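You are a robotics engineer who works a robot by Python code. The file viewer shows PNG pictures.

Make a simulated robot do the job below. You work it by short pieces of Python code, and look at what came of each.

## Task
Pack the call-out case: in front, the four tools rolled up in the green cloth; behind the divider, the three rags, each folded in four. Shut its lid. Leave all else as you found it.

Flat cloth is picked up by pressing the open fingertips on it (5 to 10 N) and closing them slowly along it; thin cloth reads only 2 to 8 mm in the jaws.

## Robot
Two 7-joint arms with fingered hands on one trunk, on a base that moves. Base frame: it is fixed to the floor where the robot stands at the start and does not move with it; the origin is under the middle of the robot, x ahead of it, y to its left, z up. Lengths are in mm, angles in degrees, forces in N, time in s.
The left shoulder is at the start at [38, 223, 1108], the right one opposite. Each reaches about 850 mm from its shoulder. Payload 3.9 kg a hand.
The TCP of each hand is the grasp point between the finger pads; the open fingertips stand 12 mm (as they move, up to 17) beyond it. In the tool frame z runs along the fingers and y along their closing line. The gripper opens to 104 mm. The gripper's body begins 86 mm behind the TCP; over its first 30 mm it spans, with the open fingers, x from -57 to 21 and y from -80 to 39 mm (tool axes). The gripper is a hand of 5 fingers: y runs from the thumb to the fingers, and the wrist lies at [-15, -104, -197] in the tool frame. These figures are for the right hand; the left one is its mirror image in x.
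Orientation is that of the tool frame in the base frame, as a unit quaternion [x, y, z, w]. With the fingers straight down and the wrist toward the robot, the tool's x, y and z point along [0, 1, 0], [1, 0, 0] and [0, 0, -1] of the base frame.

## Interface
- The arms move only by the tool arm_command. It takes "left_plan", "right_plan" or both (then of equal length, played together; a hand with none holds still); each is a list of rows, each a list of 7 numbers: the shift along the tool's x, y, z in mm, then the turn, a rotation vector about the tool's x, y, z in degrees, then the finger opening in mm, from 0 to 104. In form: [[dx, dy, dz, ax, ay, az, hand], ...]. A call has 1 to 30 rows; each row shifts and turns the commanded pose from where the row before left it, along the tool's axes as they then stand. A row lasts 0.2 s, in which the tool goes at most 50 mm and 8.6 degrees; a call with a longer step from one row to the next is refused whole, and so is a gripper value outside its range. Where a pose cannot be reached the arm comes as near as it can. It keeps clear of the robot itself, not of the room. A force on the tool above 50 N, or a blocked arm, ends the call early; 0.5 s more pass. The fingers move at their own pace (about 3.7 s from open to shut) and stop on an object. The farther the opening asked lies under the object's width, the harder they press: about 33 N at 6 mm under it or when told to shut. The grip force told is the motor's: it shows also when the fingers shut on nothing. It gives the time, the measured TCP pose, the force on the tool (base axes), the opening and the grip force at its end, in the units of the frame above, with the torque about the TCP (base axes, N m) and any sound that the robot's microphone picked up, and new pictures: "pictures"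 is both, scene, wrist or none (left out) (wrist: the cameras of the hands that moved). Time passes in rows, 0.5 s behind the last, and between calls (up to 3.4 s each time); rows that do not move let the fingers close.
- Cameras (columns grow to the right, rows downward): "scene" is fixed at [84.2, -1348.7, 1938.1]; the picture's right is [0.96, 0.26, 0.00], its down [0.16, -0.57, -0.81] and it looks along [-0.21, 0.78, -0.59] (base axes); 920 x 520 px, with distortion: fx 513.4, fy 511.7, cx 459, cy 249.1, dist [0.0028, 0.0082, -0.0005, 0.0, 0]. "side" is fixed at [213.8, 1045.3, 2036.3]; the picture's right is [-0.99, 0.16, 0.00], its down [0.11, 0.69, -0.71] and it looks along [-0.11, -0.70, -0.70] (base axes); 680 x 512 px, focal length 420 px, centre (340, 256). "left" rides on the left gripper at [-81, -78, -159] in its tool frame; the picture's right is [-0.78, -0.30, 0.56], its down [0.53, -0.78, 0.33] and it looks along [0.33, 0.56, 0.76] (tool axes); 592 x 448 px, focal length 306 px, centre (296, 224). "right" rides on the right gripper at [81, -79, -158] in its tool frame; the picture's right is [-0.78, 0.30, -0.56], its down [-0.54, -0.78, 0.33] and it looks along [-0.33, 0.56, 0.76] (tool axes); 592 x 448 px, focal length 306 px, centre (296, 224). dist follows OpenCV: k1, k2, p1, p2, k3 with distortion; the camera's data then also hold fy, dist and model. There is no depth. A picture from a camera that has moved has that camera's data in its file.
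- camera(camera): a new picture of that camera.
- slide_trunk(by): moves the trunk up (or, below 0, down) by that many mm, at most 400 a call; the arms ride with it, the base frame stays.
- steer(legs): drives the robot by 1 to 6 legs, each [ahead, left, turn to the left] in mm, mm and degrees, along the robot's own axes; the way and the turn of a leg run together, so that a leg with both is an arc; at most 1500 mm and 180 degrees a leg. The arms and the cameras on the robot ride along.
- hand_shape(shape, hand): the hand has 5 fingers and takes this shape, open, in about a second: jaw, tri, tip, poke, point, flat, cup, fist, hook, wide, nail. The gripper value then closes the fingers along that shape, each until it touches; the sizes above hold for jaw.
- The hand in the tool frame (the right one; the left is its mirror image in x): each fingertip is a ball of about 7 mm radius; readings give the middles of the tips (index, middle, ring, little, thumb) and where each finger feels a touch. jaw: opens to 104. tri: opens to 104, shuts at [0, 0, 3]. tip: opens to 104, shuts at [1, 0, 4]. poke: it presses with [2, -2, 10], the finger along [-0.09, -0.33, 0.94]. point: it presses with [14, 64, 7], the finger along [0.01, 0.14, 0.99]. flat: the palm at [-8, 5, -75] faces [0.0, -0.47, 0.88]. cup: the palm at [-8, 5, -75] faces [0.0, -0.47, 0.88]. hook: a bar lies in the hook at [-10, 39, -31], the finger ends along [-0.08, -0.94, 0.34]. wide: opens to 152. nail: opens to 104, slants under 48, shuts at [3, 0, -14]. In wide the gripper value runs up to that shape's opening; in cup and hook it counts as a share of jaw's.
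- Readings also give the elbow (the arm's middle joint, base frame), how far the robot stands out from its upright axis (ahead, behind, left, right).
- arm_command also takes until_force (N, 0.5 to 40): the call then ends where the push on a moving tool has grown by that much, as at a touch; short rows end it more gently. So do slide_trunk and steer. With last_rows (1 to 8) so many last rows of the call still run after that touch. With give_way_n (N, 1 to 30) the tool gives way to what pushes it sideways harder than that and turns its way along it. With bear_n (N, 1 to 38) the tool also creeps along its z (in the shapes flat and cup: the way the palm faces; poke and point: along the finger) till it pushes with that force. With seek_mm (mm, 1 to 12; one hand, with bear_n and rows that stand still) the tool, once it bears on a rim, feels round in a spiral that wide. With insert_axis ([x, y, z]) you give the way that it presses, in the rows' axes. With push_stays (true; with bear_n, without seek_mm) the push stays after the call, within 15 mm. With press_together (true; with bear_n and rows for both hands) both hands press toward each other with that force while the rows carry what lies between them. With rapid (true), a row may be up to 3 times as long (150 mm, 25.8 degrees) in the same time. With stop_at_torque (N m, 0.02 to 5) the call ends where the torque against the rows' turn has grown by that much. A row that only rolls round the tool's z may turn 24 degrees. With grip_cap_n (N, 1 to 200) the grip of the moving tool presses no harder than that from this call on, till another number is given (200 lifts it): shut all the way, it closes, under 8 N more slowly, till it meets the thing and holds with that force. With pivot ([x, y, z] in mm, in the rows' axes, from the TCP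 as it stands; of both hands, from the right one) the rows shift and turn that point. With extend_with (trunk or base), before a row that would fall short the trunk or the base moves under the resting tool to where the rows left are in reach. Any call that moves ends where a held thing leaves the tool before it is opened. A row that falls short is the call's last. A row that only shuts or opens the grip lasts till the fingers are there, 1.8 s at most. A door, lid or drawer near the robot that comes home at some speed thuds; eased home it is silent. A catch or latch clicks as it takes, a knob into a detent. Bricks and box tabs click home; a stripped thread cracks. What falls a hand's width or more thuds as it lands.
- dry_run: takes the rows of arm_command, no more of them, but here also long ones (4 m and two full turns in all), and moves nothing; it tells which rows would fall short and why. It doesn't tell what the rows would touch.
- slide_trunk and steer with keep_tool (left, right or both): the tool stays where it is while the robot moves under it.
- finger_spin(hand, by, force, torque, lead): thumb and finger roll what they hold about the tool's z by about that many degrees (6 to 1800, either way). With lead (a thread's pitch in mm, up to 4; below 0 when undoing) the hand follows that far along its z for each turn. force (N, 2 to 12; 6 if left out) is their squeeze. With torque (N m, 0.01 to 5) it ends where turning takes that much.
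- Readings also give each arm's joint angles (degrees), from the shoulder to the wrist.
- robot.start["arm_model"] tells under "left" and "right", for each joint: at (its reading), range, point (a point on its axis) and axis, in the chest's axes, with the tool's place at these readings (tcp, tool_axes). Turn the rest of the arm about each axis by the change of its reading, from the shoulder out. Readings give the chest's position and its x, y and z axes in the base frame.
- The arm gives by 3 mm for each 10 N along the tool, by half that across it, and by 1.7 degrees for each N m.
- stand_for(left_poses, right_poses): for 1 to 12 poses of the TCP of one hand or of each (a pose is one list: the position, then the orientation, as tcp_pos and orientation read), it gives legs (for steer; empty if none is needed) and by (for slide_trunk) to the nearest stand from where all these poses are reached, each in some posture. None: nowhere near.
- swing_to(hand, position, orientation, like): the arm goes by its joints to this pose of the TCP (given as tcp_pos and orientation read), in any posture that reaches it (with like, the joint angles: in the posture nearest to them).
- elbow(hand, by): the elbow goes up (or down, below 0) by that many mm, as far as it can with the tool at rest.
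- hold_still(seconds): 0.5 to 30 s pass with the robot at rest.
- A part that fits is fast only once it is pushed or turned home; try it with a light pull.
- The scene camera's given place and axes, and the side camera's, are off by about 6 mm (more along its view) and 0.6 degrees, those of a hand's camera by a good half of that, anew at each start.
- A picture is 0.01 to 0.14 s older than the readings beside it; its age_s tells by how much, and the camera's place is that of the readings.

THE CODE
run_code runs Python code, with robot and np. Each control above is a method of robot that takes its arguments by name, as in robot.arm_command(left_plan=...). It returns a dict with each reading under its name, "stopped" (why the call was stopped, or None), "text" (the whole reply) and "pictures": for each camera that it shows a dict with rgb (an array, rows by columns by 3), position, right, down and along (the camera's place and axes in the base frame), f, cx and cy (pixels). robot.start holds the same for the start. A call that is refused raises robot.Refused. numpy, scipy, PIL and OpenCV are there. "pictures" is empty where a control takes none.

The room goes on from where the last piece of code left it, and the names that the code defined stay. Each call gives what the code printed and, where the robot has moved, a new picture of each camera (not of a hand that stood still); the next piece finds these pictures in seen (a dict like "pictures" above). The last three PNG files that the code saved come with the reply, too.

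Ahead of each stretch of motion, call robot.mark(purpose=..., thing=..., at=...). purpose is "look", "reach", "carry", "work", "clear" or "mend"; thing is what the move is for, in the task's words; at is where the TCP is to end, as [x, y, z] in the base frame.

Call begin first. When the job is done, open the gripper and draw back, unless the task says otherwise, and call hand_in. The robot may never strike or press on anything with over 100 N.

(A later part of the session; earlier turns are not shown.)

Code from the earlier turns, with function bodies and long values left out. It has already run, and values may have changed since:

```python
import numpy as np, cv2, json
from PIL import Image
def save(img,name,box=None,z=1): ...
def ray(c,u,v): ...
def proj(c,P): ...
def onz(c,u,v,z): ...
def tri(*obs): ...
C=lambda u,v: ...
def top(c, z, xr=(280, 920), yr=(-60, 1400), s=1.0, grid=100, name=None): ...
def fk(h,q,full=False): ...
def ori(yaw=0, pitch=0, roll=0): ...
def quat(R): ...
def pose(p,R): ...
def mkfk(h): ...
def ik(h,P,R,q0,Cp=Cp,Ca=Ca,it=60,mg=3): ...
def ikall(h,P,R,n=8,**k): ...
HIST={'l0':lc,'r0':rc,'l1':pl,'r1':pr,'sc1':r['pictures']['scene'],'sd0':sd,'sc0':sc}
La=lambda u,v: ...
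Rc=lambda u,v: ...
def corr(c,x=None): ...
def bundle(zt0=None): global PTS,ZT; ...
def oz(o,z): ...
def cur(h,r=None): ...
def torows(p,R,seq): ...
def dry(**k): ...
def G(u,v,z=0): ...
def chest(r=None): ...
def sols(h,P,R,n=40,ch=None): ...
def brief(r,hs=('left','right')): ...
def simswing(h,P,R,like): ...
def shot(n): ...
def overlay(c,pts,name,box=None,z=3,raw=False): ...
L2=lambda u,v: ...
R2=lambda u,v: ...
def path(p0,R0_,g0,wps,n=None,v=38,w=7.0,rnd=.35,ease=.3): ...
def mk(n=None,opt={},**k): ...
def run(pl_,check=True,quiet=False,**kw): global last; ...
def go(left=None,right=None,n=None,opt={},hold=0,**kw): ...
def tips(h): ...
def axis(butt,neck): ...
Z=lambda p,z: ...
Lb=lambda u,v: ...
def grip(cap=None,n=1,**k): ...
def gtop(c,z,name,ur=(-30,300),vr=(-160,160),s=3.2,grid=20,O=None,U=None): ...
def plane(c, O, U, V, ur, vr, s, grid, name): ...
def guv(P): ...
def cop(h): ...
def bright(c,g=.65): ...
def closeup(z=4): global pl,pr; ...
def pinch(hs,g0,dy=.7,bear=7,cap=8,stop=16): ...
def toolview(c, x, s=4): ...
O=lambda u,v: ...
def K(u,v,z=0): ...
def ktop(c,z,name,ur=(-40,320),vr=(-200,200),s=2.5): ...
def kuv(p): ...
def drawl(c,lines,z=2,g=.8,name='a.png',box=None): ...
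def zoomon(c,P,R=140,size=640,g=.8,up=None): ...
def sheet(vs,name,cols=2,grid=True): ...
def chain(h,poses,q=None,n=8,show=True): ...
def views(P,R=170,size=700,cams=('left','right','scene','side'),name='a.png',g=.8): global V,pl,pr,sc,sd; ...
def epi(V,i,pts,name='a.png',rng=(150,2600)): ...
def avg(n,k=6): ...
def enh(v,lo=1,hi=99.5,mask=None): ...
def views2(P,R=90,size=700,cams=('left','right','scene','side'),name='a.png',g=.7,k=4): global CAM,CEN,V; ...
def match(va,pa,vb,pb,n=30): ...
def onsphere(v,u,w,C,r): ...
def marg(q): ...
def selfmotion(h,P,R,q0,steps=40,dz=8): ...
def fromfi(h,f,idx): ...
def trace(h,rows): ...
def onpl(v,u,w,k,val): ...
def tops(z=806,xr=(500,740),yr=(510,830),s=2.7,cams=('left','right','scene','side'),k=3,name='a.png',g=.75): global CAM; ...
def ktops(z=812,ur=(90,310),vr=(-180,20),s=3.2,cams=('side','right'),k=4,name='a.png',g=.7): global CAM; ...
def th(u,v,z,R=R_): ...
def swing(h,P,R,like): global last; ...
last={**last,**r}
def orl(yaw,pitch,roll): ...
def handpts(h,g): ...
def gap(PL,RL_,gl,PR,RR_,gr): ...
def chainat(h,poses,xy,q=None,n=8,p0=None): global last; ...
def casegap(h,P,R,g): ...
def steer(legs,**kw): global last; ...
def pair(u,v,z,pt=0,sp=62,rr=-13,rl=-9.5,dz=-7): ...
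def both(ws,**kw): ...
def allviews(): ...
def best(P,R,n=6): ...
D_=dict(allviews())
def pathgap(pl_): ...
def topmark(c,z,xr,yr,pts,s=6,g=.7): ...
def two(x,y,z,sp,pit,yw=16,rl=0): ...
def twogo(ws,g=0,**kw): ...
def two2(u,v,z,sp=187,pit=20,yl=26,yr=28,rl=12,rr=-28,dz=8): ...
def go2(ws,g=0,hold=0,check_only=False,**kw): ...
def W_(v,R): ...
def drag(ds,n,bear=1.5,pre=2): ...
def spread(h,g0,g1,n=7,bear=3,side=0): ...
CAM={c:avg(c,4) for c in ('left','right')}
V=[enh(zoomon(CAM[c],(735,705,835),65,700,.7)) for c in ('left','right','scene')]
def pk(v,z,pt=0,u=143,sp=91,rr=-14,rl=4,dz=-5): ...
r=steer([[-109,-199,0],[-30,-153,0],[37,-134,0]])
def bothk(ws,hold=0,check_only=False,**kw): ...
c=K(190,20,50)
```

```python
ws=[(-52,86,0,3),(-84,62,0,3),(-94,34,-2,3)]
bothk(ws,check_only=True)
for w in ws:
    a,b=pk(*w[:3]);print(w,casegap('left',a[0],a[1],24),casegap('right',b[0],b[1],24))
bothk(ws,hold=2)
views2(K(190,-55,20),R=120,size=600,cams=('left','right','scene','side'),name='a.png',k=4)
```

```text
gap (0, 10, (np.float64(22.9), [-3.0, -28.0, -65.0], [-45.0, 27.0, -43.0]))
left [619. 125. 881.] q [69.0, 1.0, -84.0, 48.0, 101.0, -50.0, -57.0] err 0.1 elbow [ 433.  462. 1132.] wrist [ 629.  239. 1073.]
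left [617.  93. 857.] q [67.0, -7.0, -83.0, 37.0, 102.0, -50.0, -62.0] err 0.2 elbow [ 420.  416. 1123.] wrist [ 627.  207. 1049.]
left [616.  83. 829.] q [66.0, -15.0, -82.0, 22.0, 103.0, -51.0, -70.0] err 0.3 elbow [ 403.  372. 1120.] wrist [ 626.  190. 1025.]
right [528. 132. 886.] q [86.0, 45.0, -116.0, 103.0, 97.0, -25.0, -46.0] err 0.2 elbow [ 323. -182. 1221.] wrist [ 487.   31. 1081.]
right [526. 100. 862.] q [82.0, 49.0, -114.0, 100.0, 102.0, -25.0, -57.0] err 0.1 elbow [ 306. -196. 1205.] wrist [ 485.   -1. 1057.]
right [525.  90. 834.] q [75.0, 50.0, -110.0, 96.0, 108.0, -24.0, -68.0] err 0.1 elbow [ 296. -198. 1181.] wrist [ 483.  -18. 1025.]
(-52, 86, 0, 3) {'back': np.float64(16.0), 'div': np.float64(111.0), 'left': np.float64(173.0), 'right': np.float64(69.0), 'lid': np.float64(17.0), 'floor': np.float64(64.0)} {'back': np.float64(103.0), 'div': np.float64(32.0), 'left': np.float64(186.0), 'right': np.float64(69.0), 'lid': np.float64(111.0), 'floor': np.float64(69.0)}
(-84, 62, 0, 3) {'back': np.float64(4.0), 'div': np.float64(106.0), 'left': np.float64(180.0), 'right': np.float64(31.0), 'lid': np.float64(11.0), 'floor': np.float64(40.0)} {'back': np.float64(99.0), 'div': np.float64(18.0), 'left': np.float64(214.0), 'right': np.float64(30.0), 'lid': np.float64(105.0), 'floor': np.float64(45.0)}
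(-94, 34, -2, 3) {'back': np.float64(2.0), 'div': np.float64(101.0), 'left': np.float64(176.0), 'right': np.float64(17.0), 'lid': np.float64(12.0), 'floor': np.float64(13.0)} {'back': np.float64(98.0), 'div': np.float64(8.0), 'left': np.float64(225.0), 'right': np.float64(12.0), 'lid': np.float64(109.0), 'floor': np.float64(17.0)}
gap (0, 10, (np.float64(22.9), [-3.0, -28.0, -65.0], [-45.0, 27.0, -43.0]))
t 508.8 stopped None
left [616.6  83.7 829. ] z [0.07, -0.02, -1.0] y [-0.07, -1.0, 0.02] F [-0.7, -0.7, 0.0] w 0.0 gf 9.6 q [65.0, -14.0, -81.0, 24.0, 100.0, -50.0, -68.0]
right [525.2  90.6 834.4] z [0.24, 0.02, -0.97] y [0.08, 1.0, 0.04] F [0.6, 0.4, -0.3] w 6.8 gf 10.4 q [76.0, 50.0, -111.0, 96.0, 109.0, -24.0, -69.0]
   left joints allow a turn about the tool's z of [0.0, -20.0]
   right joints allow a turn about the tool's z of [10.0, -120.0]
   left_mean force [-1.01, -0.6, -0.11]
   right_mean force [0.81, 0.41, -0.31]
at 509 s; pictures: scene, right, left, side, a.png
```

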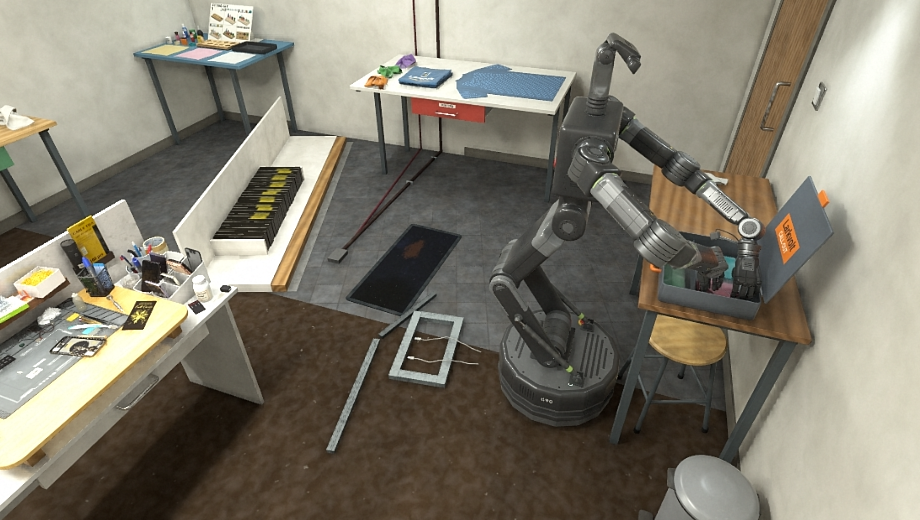

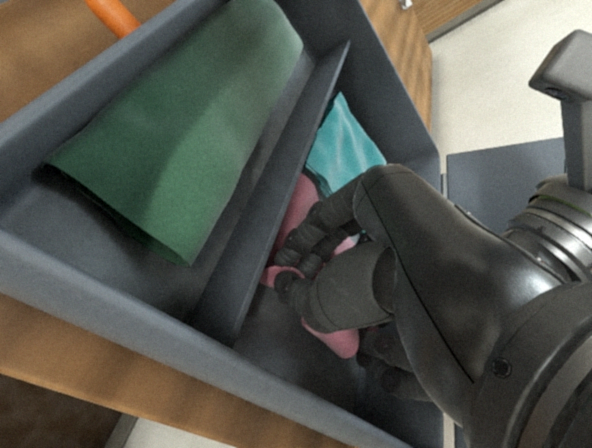

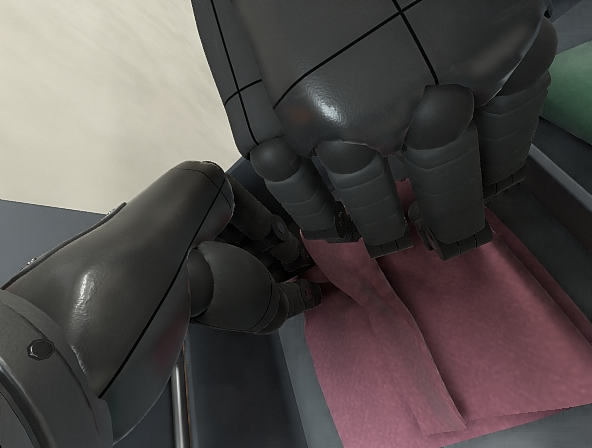

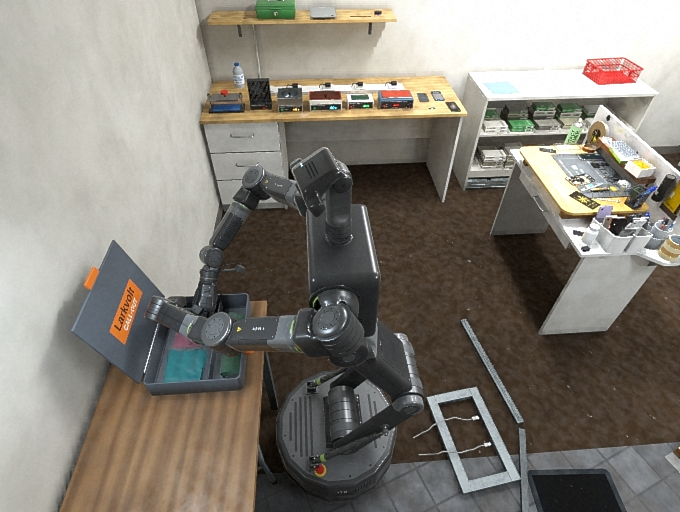

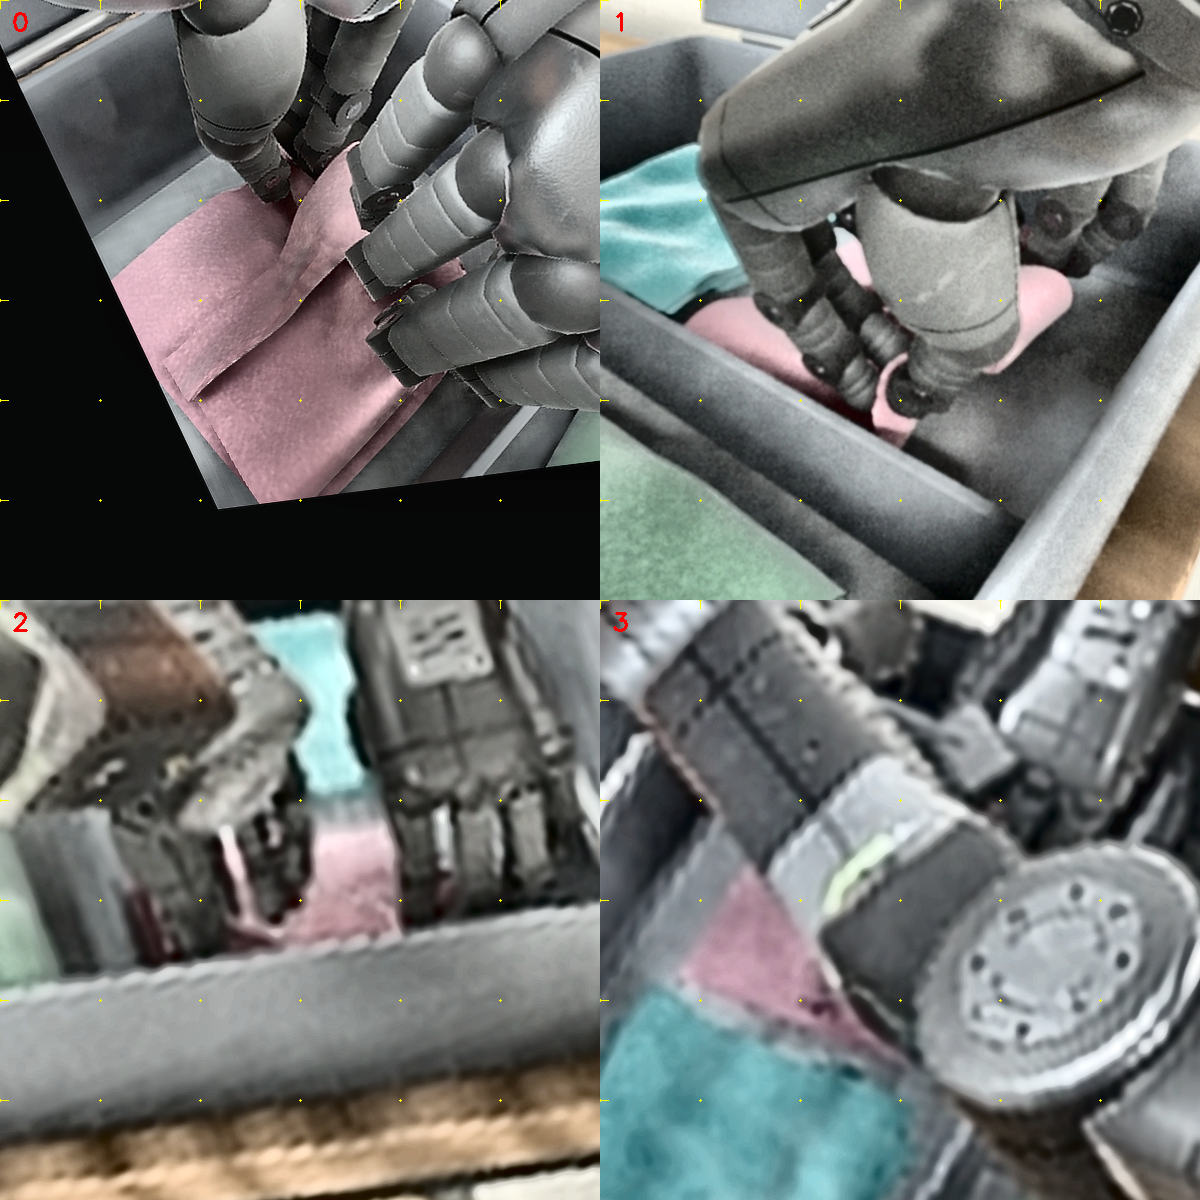

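```python
robot.mark(purpose="clear",thing="pink rag",at=K(143,-90,130).tolist())
a,b=pk(-96,30,-2)
go(left=[(a[0],a[1],22,2)],right=[(b[0],b[1],22,2)],quiet=True,hold=2)
a1,b1=pk(-98,58,-1);a2,b2=pk(-92,105,0)
go(left=[(a1[0],a1[1],24,3),(a2[0],a2[1],26,2)],right=[(b1[0],b1[1],24,3),(b2[0],b2[1],26,2)])
views2(K(190,-60,15),R=120,size=600,cams=('left','right','scene','side'),name='a.png',k=4)
```

```text
t 512.0 stopped None
left [615.5  84.9 900.5] z [0.06, -0.06, -1.0] y [-0.08, -1.0, 0.05] F [-0.3, -1.0, -0.4] w 25.2 gf 0.0 q [72.0, -6.0, -85.0, 43.0, 102.0, -51.0, -56.0]
right [525.5  91.7 904.3] z [0.24, -0.02, -0.97] y [0.08, 1.0, -0.0] F [-0.2, -0.1, -0.3] w 24.4 gf 0.1 q [87.0, 52.0, -113.0, 104.0, 103.0, -30.0, -55.0]
   left joints allow a turn about the tool's z of [10.0, -20.0]
   right joints allow a turn about the tool's z of [10.0, -170.0]
at 512 s; pictures: scene, right, left, side, a.png
```

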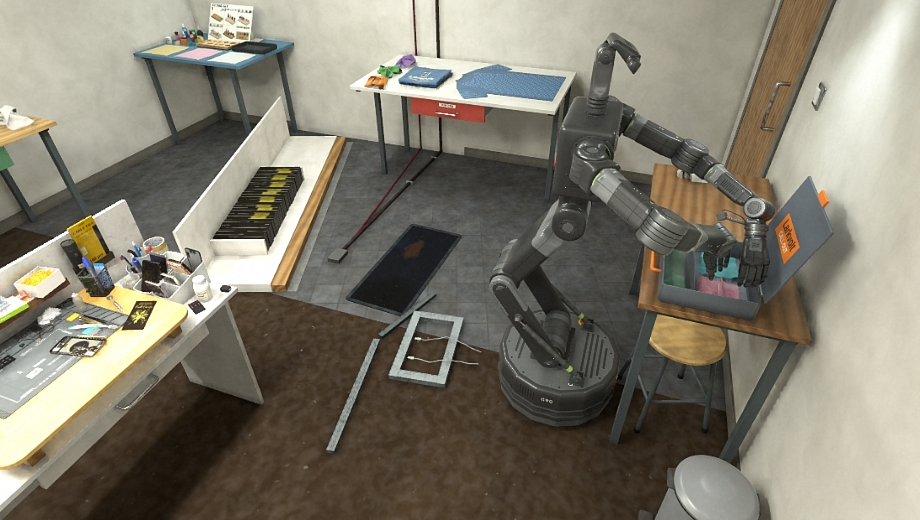

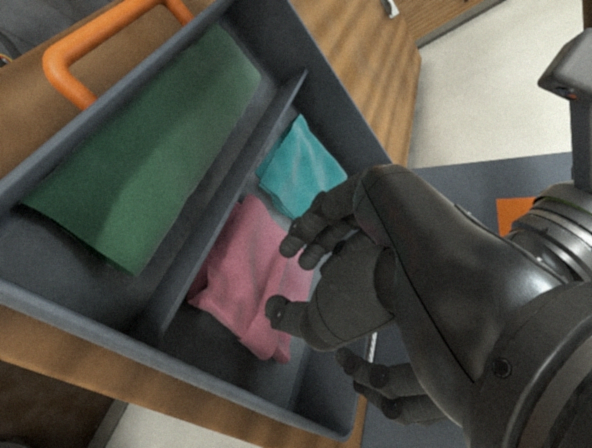

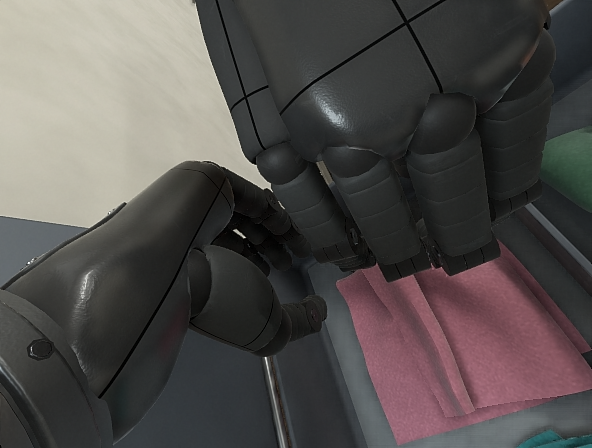

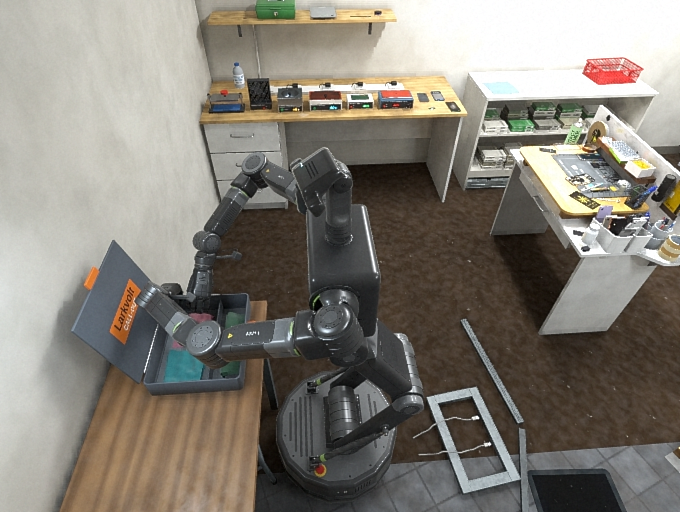

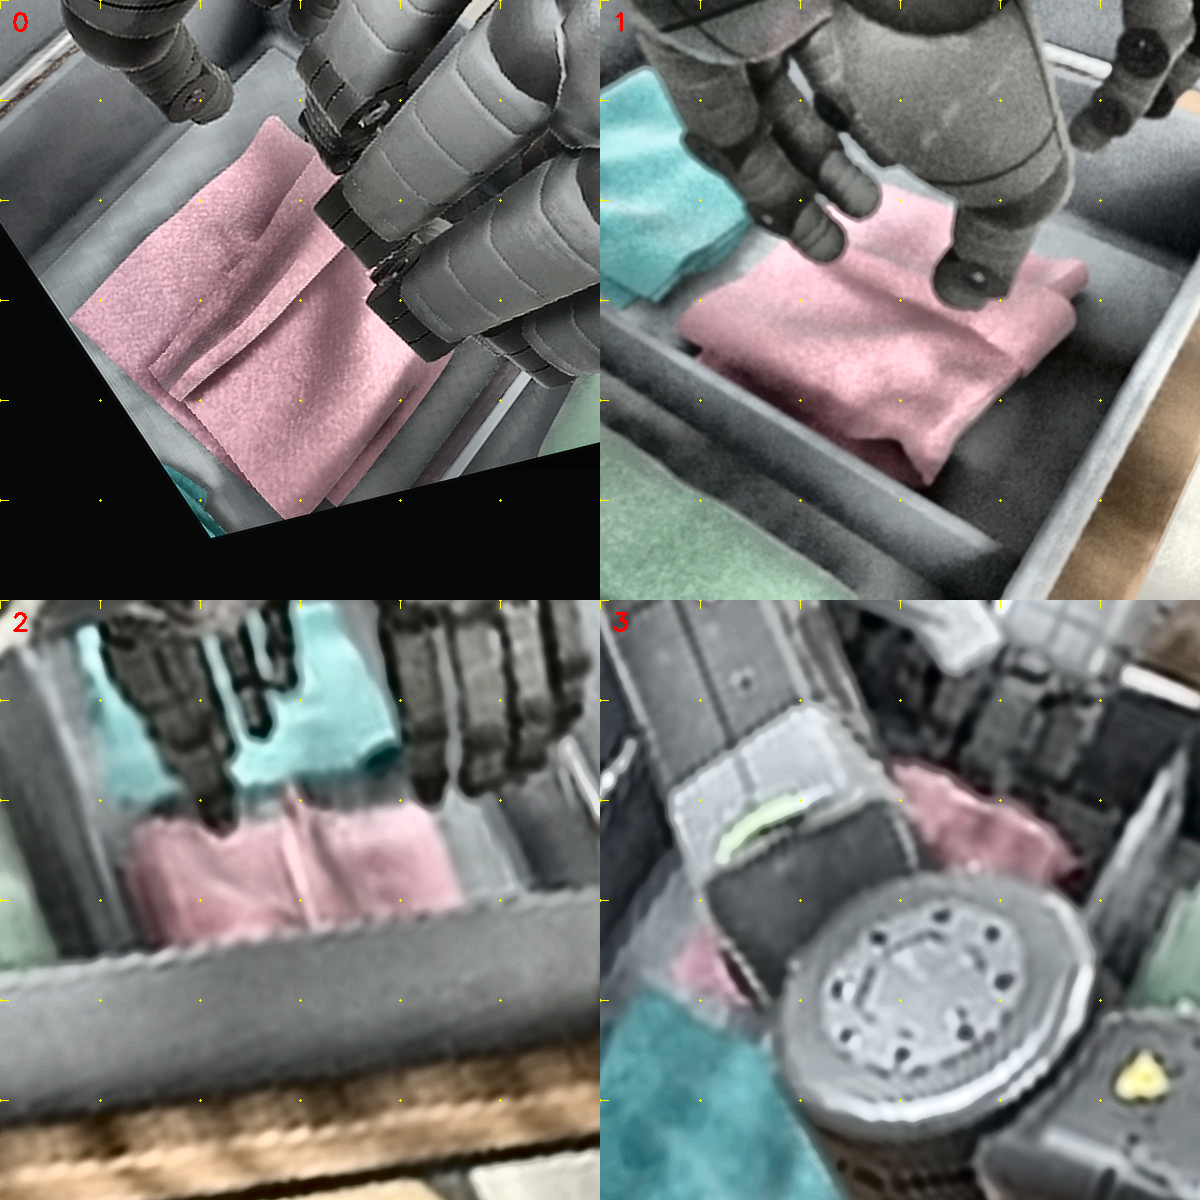

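```python
HIST['pk_laid']=dict(CAM)
ktops(z=814,ur=(100,300),vr=(-160,60),s=3.6,cams=('left','right'),k=5,name='a.png')
for nm,o in (('pleat top end',[(V[0],175,400),(V[2],292,190)]),('hem end',[(V[0],150,372),(V[2],305,200)]),('inner corner',[(V[0],70,318),(V[2],420,205)])):
    P,e=tri(*o);print(nm,kuv(P),e)
```

```text
pleat top end [200.2   0.7  25.6] [1.5, 1.5]
hem end [210.2  -0.7  21.8] [3.5, 3.5]
inner corner [258.1   4.3   7.1] [1.0, 1.0]
at 512 s; pictures: a.png
```

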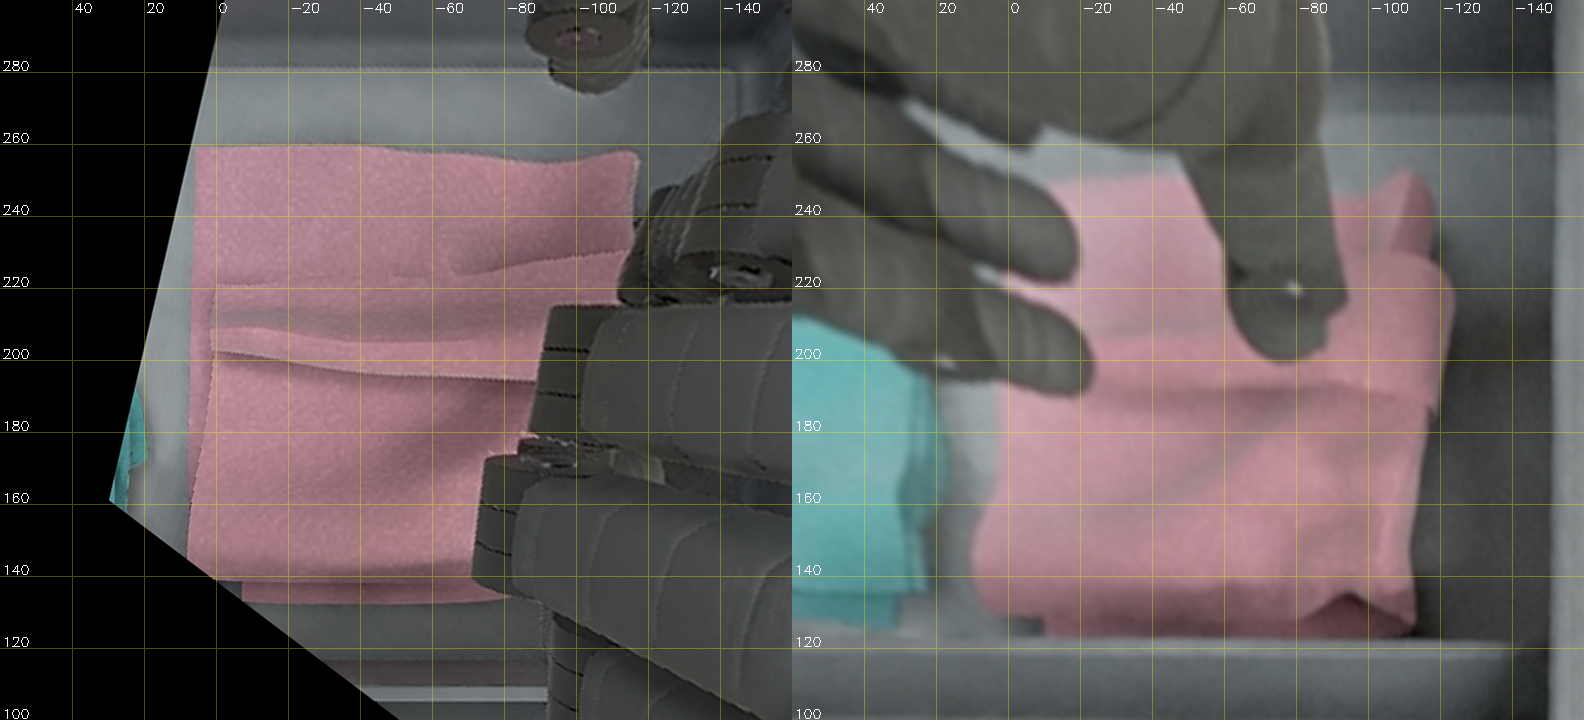

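```python
print(D_.keys());print(HIST.keys())
Pw=(600,955,815)
cs=[D_['l10'],D_['l8'],D_['l9'],D_['l1'],D_['r10'],HIST['pk_hang']['right']]
VV=[enh(zoomon(c,Pw,150,600,.9)) for c in cs];sheet(VV,'a.png')
for c in cs:print(np.round(c['position']))
```

```text
dict_keys(['l0', 'r0', 'l1', 'r1', 'sc1', 'sd0', 'sc0', 'l2', 'r2', 'l3', 'r3', 'r4', 'l4', 'l5', 'lc', 'rc', 'l6', 'r6', 'l7', 'r7', 'l8', 'l9', 'l10', 'r10', 'teal_in.right', 'teal_in.side', 'teal_in.scene', 'teal_in2.right', 'teal_in2.side', 'teal_in2.scene', 'teal_in3.right', 'teal_in3.side', 'teal_in3.scene', 'teal_in4.right', 'teal_in4.side', 'teal_in4.scene', 'O1.left', 'O1.right', 'O1.scene', 'O1.side'])
dict_keys(['l0', 'r0', 'l1', 'r1', 'sc1', 'sd0', 'sc0', 'l2', 'r2', 'l3', 'r3', 'r4', 'l4', 'l5', 'lc', 'rc', 'l6', 'r6', 'l7', 'r7', 'l8', 'l9', 'l10', 'r10', 'teal_in', 'teal_in2', 'teal_in3', 'teal_in4', 'O1', 'pk_a', 'pk_hang', 'pk_hang2', 'pk_laid'])
[ 605.  914. 1136.]
[ 543.  850. 1240.]
[ 712.  843. 1085.]
[ 455.  815. 1303.]
[ 519.  588. 1043.]
[ 536.  654. 1160.]
at 512 s; pictures: a.png
```

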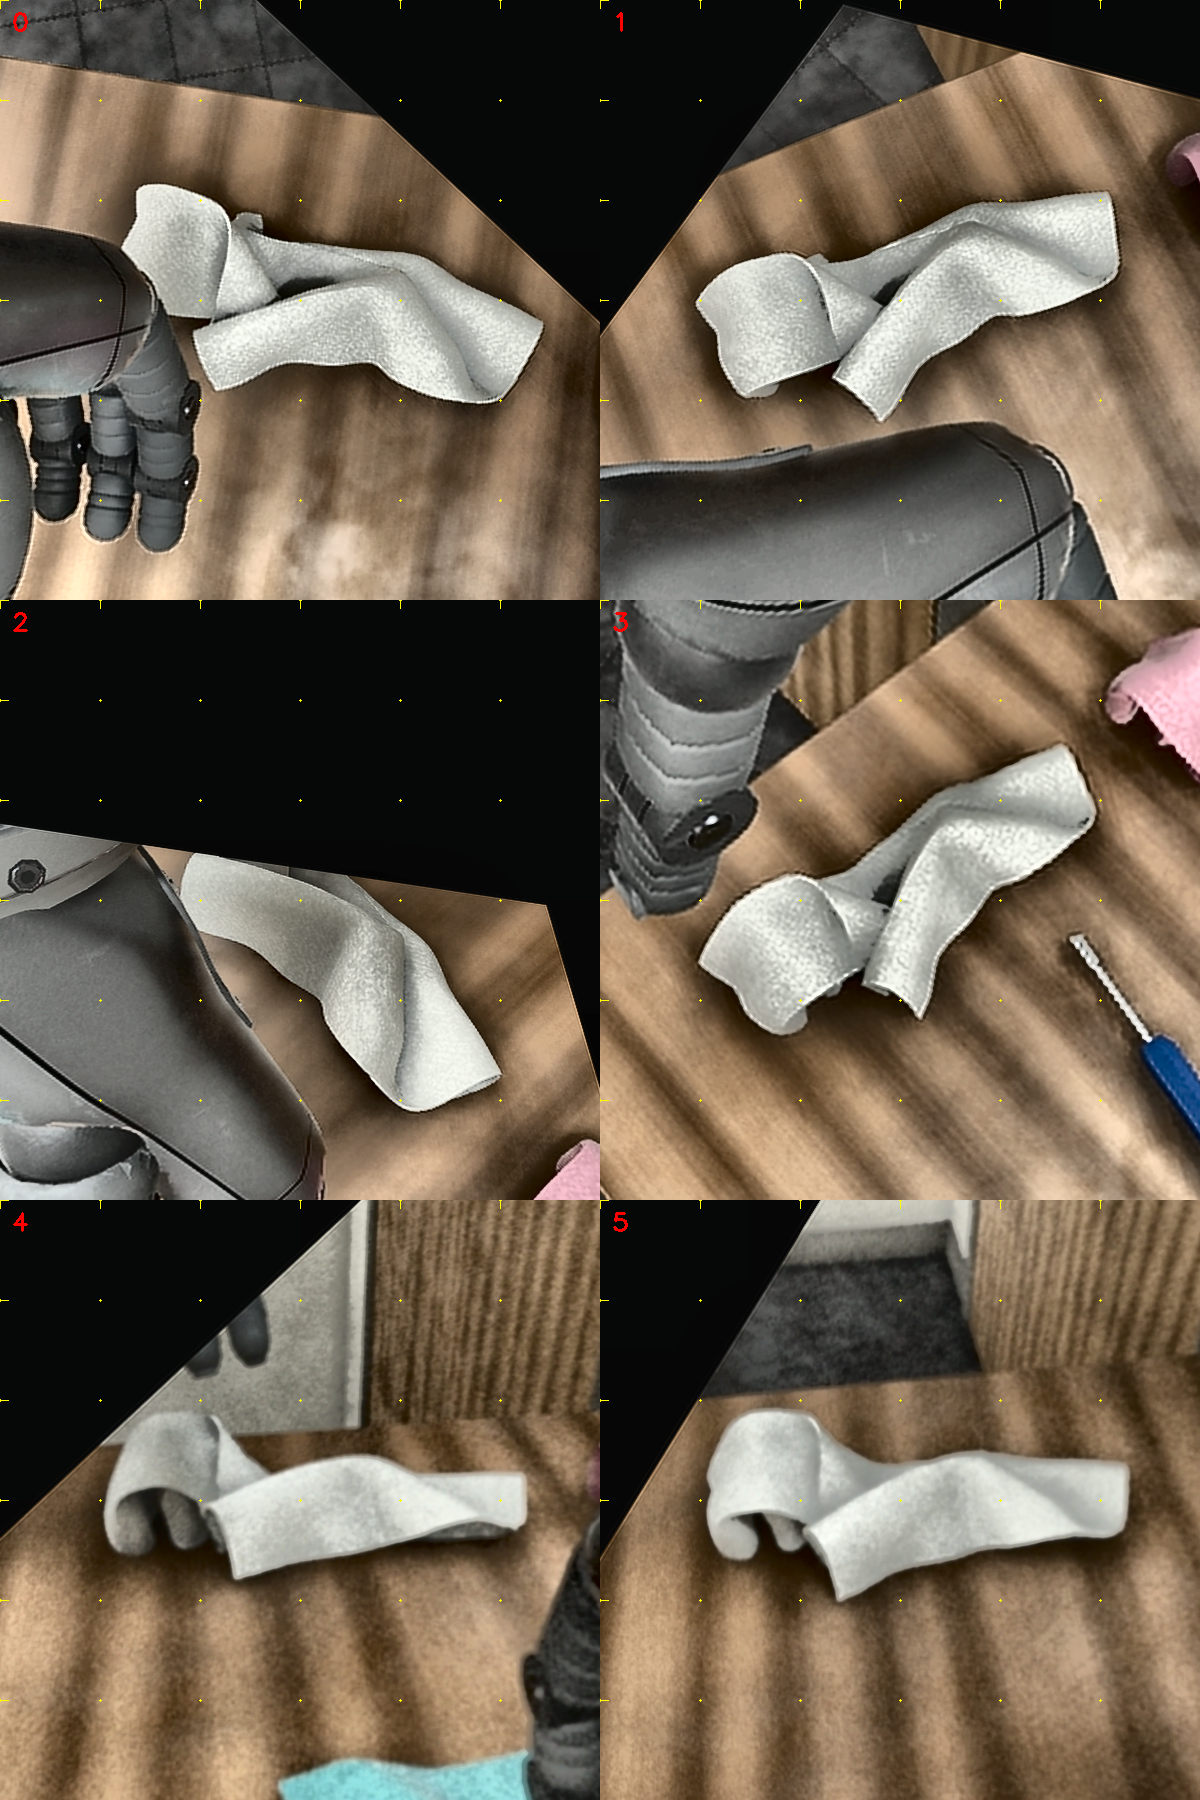

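```python
ims=[top(corr(D_['l10']),820,xr=(480,750),yr=(870,1040),s=4.5,grid=20),top(corr(D_['l8']),820,xr=(480,750),yr=(870,1040),s=4.5,grid=20)]
Image.fromarray(np.hstack(ims)).save('a.png')
cs=[D_['l10'],D_['l8'],D_['l1'],D_['r10'],HIST['pk_hang']['right'],D_['O1.right']]
VV=[enh(zoomon(c,(545,950,820),70,600,1.0)) for c in cs];sheet(VV,'b.png')
for k,v in HIST.items():
    if isinstance(v,dict) and 'position' in v:print(k,np.round(v['position']),np.round(proj(v,np.array([[545,950,820.]]))))
    else:
        for kk,c in v.items():print(k,kk,np.round(c['position']),np.round(proj(c,np.array([[545,950,820.]]))))
```

```text
l0 [ 326.  249. 1304.] [[152. 377.]]
r0 [ 435.  -24. 1400.] [[-1506.  -492.]]
l1 [ 455.  815. 1303.] [[384. 340.]]
r1 [ 542.  534. 1400.] [[-405.  214.]]
sc1 [   84. -1349.  1938.] [[689. 177.]]
sd0 [ 214. 1045. 2036.] [[178. 652.]]
sc0 [   84. -1349.  1938.] [[689. 177.]]
l2 [ 509.  723. 1099.] [[279. 483.]]
r2 [ 573.  613. 1109.] [[-1451.    75.]]
l3 [395. 775. 998.] [[284. 896.]]
r3 [653. 625. 999.] [[2786.  210.]]
r4 [ 366.  271. 1117.] [[  -5. -233.]]
l4 [ 404.  408. 1003.] [[-10. 530.]]
l5 [ 363.  604. 1050.] [[119. 529.]]
lc [ 398.  248. 1129.] [[ 61. 463.]]
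rc [ 388.  167. 1130.] [[-9889. -5123.]]
l6 [ 453.  576. 1128.] [[187. 421.]]
r6 [ 444.  493. 1130.] [[-1039.  -292.]]
l7 [ 565.  912. 1141.] [[105. 576.]]
r7 [ 726.  574. 1020.] [[1933.  101.]]
l8 [ 543.  850. 1240.] [[100. 175.]]
l9 [ 712.  843. 1085.] [[-18. 240.]]
l10 [ 605.  914. 1136.] [[228. 158.]]
r10 [ 519.  588. 1043.] [[277.  52.]]
teal_in right [ 407.  225. 1105.] [[41129. 18025.]]
teal_in side [ 214. 1045. 2036.] [[178. 652.]]
teal_in scene [   84. -1349.  1938.] [[689. 177.]]
teal_in2 right [ 430.  312. 1112.] [[18493.  5990.]]
teal_in2 side [ 214. 1045. 2036.] [[178. 652.]]
teal_in2 scene [   84. -1349.  1938.] [[689. 177.]]
teal_in3 right [441. 227. 996.] [[2277. 1194.]]
teal_in3 side [ 214. 1045. 2036.] [[178. 652.]]
teal_in3 scene [   84. -1349.  1938.] [[689. 177.]]
teal_in4 right [ 458.  236. 1106.] [[4669. 1745.]]
teal_in4 side [ 214. 1045. 2036.] [[178. 652.]]
teal_in4 scene [   84. -1349.  1938.] [[689. 177.]]
O1 left [ 619.  847. 1224.] [[520. 519.]]
O1 right [ 416.  540. 1169.] [[280. 121.]]
O1 scene [   84. -1349.  1938.] [[689. 177.]]
O1 side [ 214. 1045. 2036.] [[178. 652.]]
pk_a left [ 644.  985. 1121.] [[700. 309.]]
pk_a right [ 515.  716. 1110.] [[129. 125.]]
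pk_hang left [ 674.  804. 1165.] [[1258.  663.]]
pk_hang right [ 536.  654. 1160.] [[180.  66.]]
pk_hang scene [   84. -1349.  1938.] [[689. 177.]]
pk_hang2 left [ 538.  327. 1165.] [[-464. -884.]]
pk_hang2 right [ 399.  177. 1159.] [[335. -11.]]
pk_hang2 scene [   84. -1349.  1938.] [[689. 177.]]
pk_hang2 side [ 214. 1045. 2036.] [[178. 652.]]
pk_laid left [ 532.  179. 1049.] [[ -79. -397.]]
pk_laid right [ 401.   23. 1039.] [[368. -58.]]
pk_laid scene [   84. -1349.  1938.] [[689. 177.]]
pk_laid side [ 214. 1045. 2036.] [[178. 652.]]
at 512 s; pictures: a.png, b.png
```

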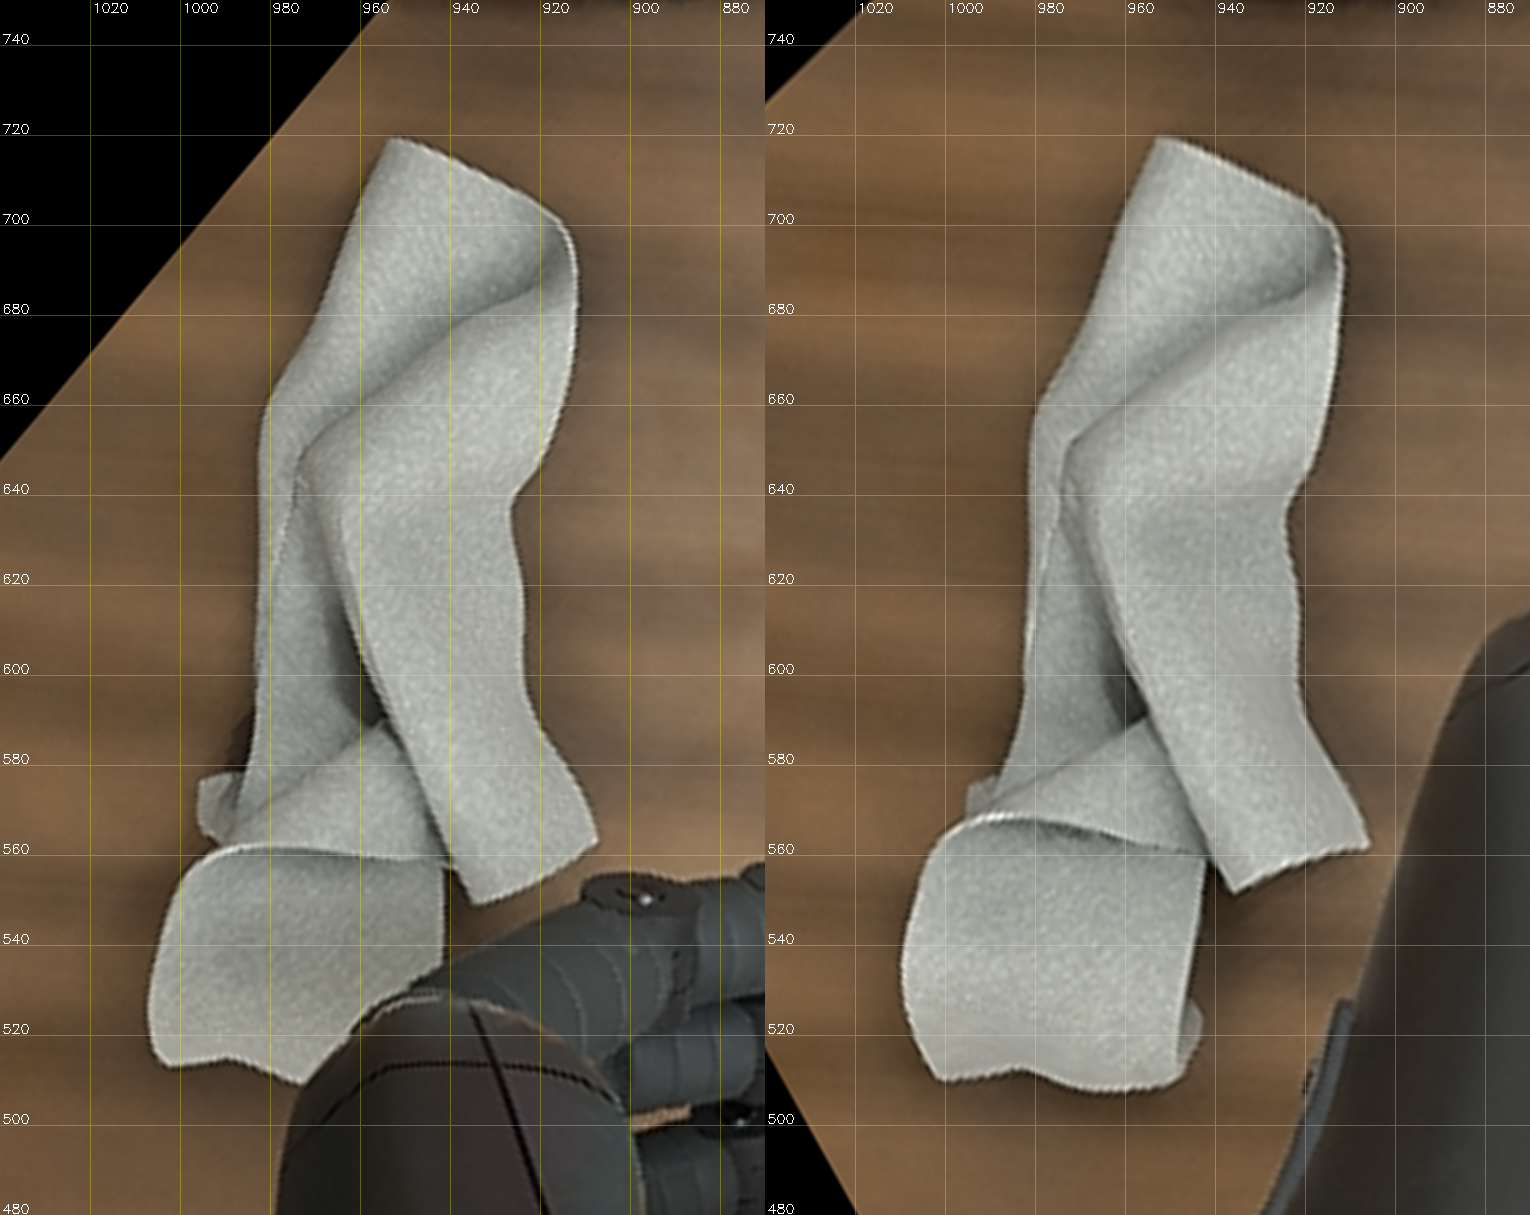

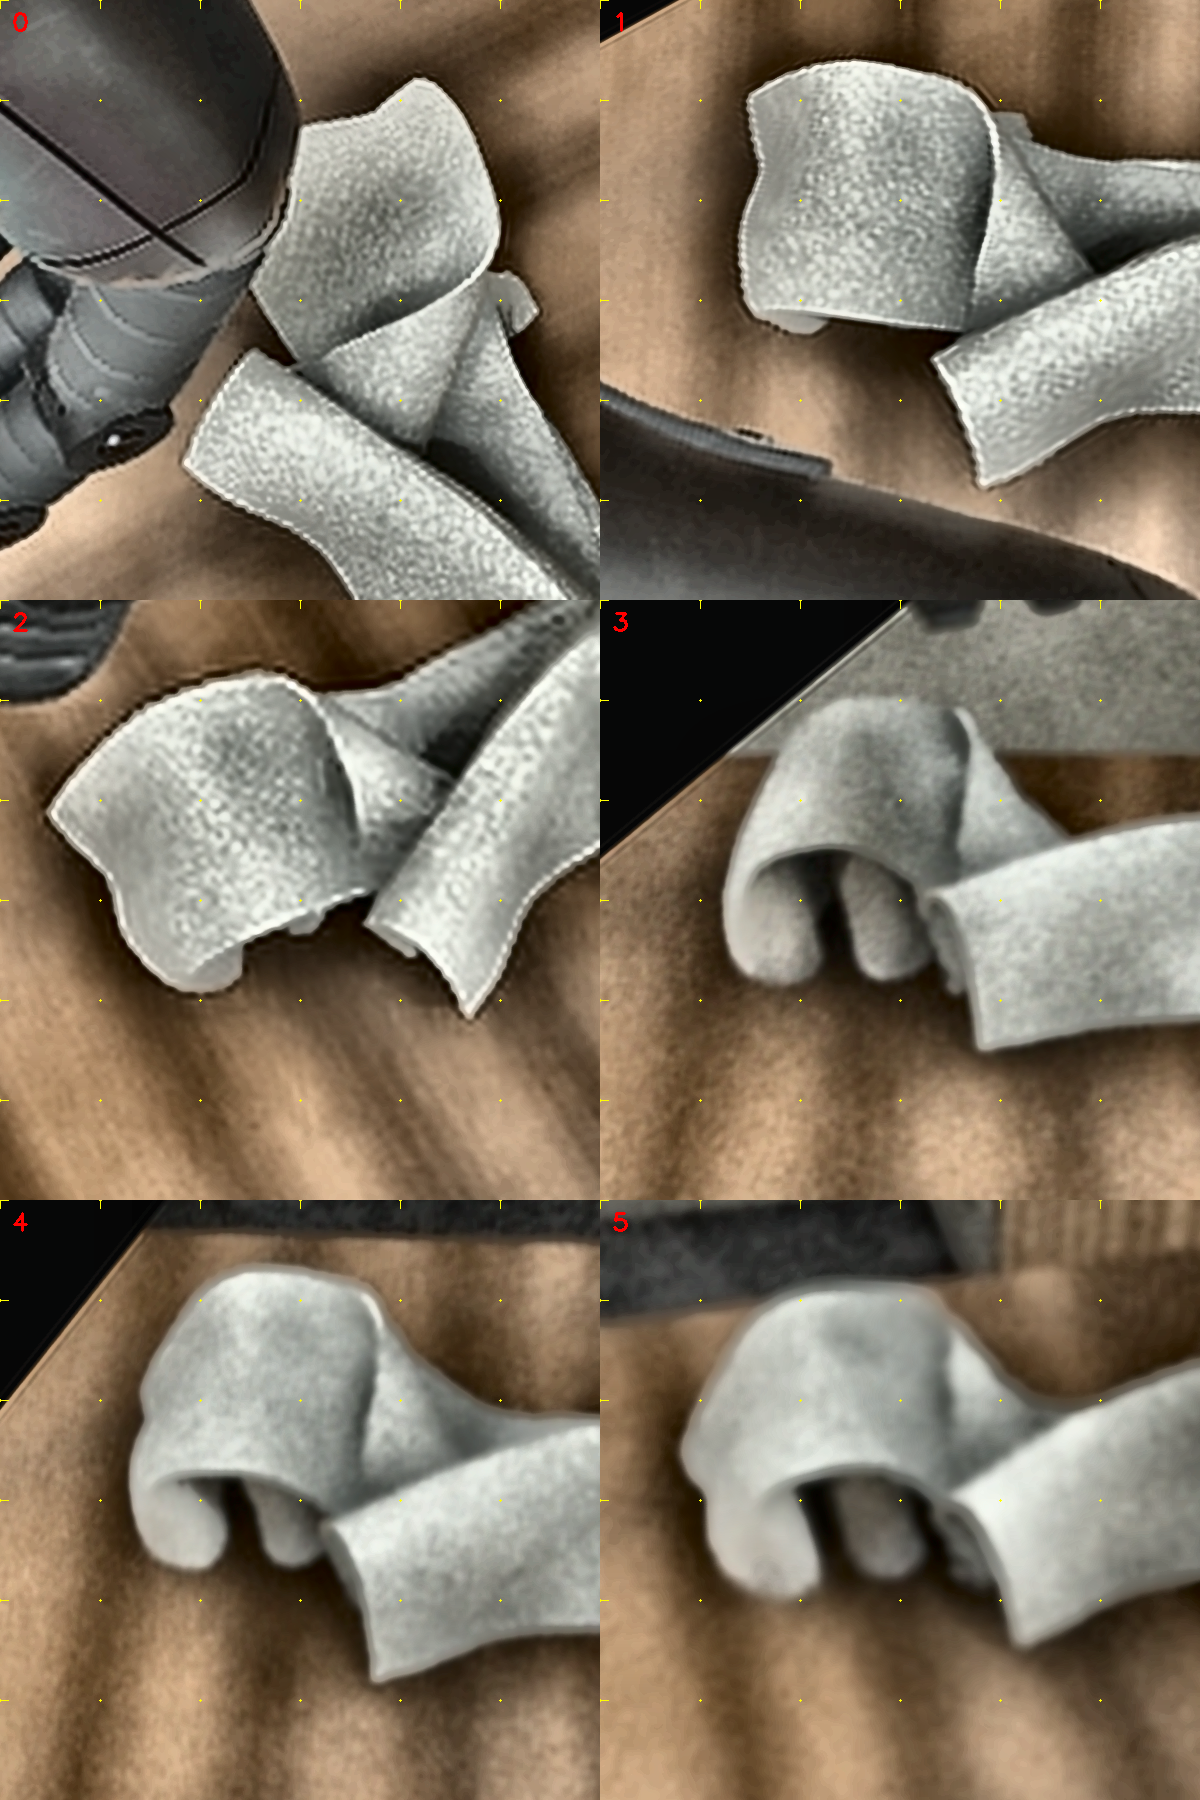

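```python
print({k:v for k,v in last.items() if k.startswith(('chest','trunk','robot'))})
am=robot.start['arm_model'];print([j['range'] for j in am['left']['joints']] if 'joints' in am['left'] else am['left'])
XY=np.array([235.,752]);off=np.r_[XY-np.array(last['robot x, y, heading'][:2]),0];print(off)
print('right')
q=chain('right',[((520,115,960),ori(78,0,-12)),(np.array([575,915,935])-off,ori(20,0,0))])
print('left')
q2=chain('left',[((600,150,975),ori(-88,3,2)),(np.array([620,1100,960])-off,ori(-15,0,-45))])
```

```text
{'trunk travel left (down, up)': [-360.0, 31.0], 'robot x, y, heading': [98.5, 280.9, -4.3], 'chest position': [72.7, 278.8, 1246.6], 'chest axes': [[0.9975, -0.0708, -0.0063], [0.0709, 0.9975, 0.0016], [0.0061, -0.0021, 1.0]]}
{'at': [4.24, 116.48, 32.56, 115.59, 105.24, -73.67, 39.06], 'range': [[-66.0, 170.0], [-23.0, 147.0], [-147.0, 147.0], [2.0, 144.0], [-164.0, 164.0], [-115.0, 115.0], [-172.0, 172.0]], 'point': [[39.0, 152.3, 0.7], [39.0, 221.8, 0.8], [35.7, 309.7, 44.6], [44.2, 510.1, 157.7], [122.1, 465.8, 199.2], [274.3, 341.7, 260.3], [311.5, 341.8, 219.9]], 'axis': [[0.0001, -1.0, -0.0011], [0.9972, 0.0, 0.0747], [0.0334, -0.8946, -0.4457], [0.593, 0.3767, -0.7116], [-0.74, 0.6033, -0.2974], [-0.462, -0.7773, -0.4271], [-0.6772, -0.0018, 0.7358]], 'slides': [False, False, False, False, False, False, False], 'tcp': [397.6, 327.0, 74.3], 'tool_axes': [[-0.0021, 1.0, 0.0004], [0.9952, 0.0021, 0.098], [0.098, 0.0006, -0.9952]]}
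[136.5 471.1   0. ]
right
right [520. 115. 960.] q [97.0, 51.0, -115.0, 111.0, 94.0, -32.0, -31.0] err 0.3 elbow [ 298. -206. 1261.] wrist [ 473.   18. 1156.]
right [438. 444. 935.] q [74.0, -8.0, -99.0, 99.0, 36.0, -85.0, 88.0] err 0.2 elbow [ 407.   98. 1154.] wrist [ 346.  394. 1132.]
left
left [600. 150. 975.] q [79.0, 12.0, -87.0, 71.0, 98.0, -51.0, -33.0] err 0.3 elbow [ 449.  524. 1186.] wrist [ 604.  265. 1167.]
left [484. 629. 960.] q [47.0, 91.0, -77.0, 96.0, 159.0, -41.0, -40.0] err 0.3 elbow [ 162.  824. 1244.] wrist [ 421.  801. 1089.]
at 512 s; pictures: none, as the robot has not moved
```

```python
print('right');qq=chainat('right',[(np.array([520,115,960])+off,ori(78,0,-12)),((575,915,935),ori(20,0,0)),((588,927,816),ori(20,0,0)),((620,860,950),ori(15,10,-10)),((680,730,1150),ori(10,25,-25)),((670,640,1060),ori(15,20,-20))],XY)
print('left');qq=chainat('left',[(np.array([600,150,975])+off,ori(-88,3,2)),((620,1100,960),ori(-15,0,-30)),((670,900,930),ori(-10,0,-75)),((680,790,920),ori(-10,0,-75)),((680,850,1000),ori(-10,10,-40)),((670,860,1060),ori(-10,20,0))],XY)
```

```text
right
right [656. 586. 960.] q [97.0, 51.0, -115.0, 111.0, 94.0, -32.0, -31.0] err 0.3 elbow [ 434.  265. 1261.] wrist [ 609.  489. 1156.]
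right [575. 915. 935.] q [74.0, -8.0, -99.0, 99.0, 36.0, -85.0, 88.0] err 0.2 elbow [ 544.  569. 1154.] wrist [ 482.  865. 1132.]
right [588. 927. 816.] q [63.0, -11.0, -109.0, 83.0, 26.0, -71.0, 89.0] err 0.0 elbow [ 518.  587. 1098.] wrist [ 495.  877. 1013.]
right [620. 860. 950.] q [78.0, -6.0, -103.0, 103.0, 29.0, -94.0, 91.0] err 0.3 elbow [ 551.  552. 1173.] wrist [ 482.  843. 1126.]
right [ 680.  730. 1150.] q [100.0, 9.0, -93.0, 117.0, 36.0, -111.0, 82.0] err 0.0 elbow [ 552.  472. 1300.] wrist [ 498.  769. 1274.]
right [ 670.  640. 1060.] q [93.0, 31.0, -102.0, 131.0, 26.0, -94.0, 81.0] err 0.0 elbow [ 511.  351. 1253.] wrist [ 499.  649. 1203.]
left
left [736. 621. 975.] q [79.0, 12.0, -87.0, 71.0, 98.0, -51.0, -33.0] err 0.3 elbow [ 585.  995. 1186.] wrist [ 741.  736. 1167.]
left [ 620. 1100.  960.] q [63.0, 95.0, -88.0, 107.0, 130.0, -32.0, -20.0] err 0.3 elbow [ 281. 1296. 1252.] wrist [ 548. 1235. 1123.]
left [670. 900. 930.] q [20.0, 60.0, -49.0, 94.0, 161.0, -31.0, -31.0] err 0.2 elbow [ 355. 1240. 1086.] wrist [ 601. 1110.  966.]
left [680. 790. 920.] q [29.0, 49.0, -60.0, 95.0, 153.0, -16.0, -26.0] err 0.0 elbow [ 399. 1195. 1052.] wrist [ 611. 1000.  956.]
left [ 680.  850. 1000.] q [110.0, 58.0, -141.0, 122.0, 161.0, 17.0, -23.0] err 0.2 elbow [ 460. 1227. 1294.] wrist [ 579. 1008. 1121.]
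left [ 670.  860. 1060.] q [124.0, 47.0, -144.0, 141.0, 161.0, 64.0, -45.0] err 221.8 elbow [ 483. 1184. 1362.] wrist [ 504.  937. 1187.]
at 512 s; pictures: none, as the robot has not moved
```

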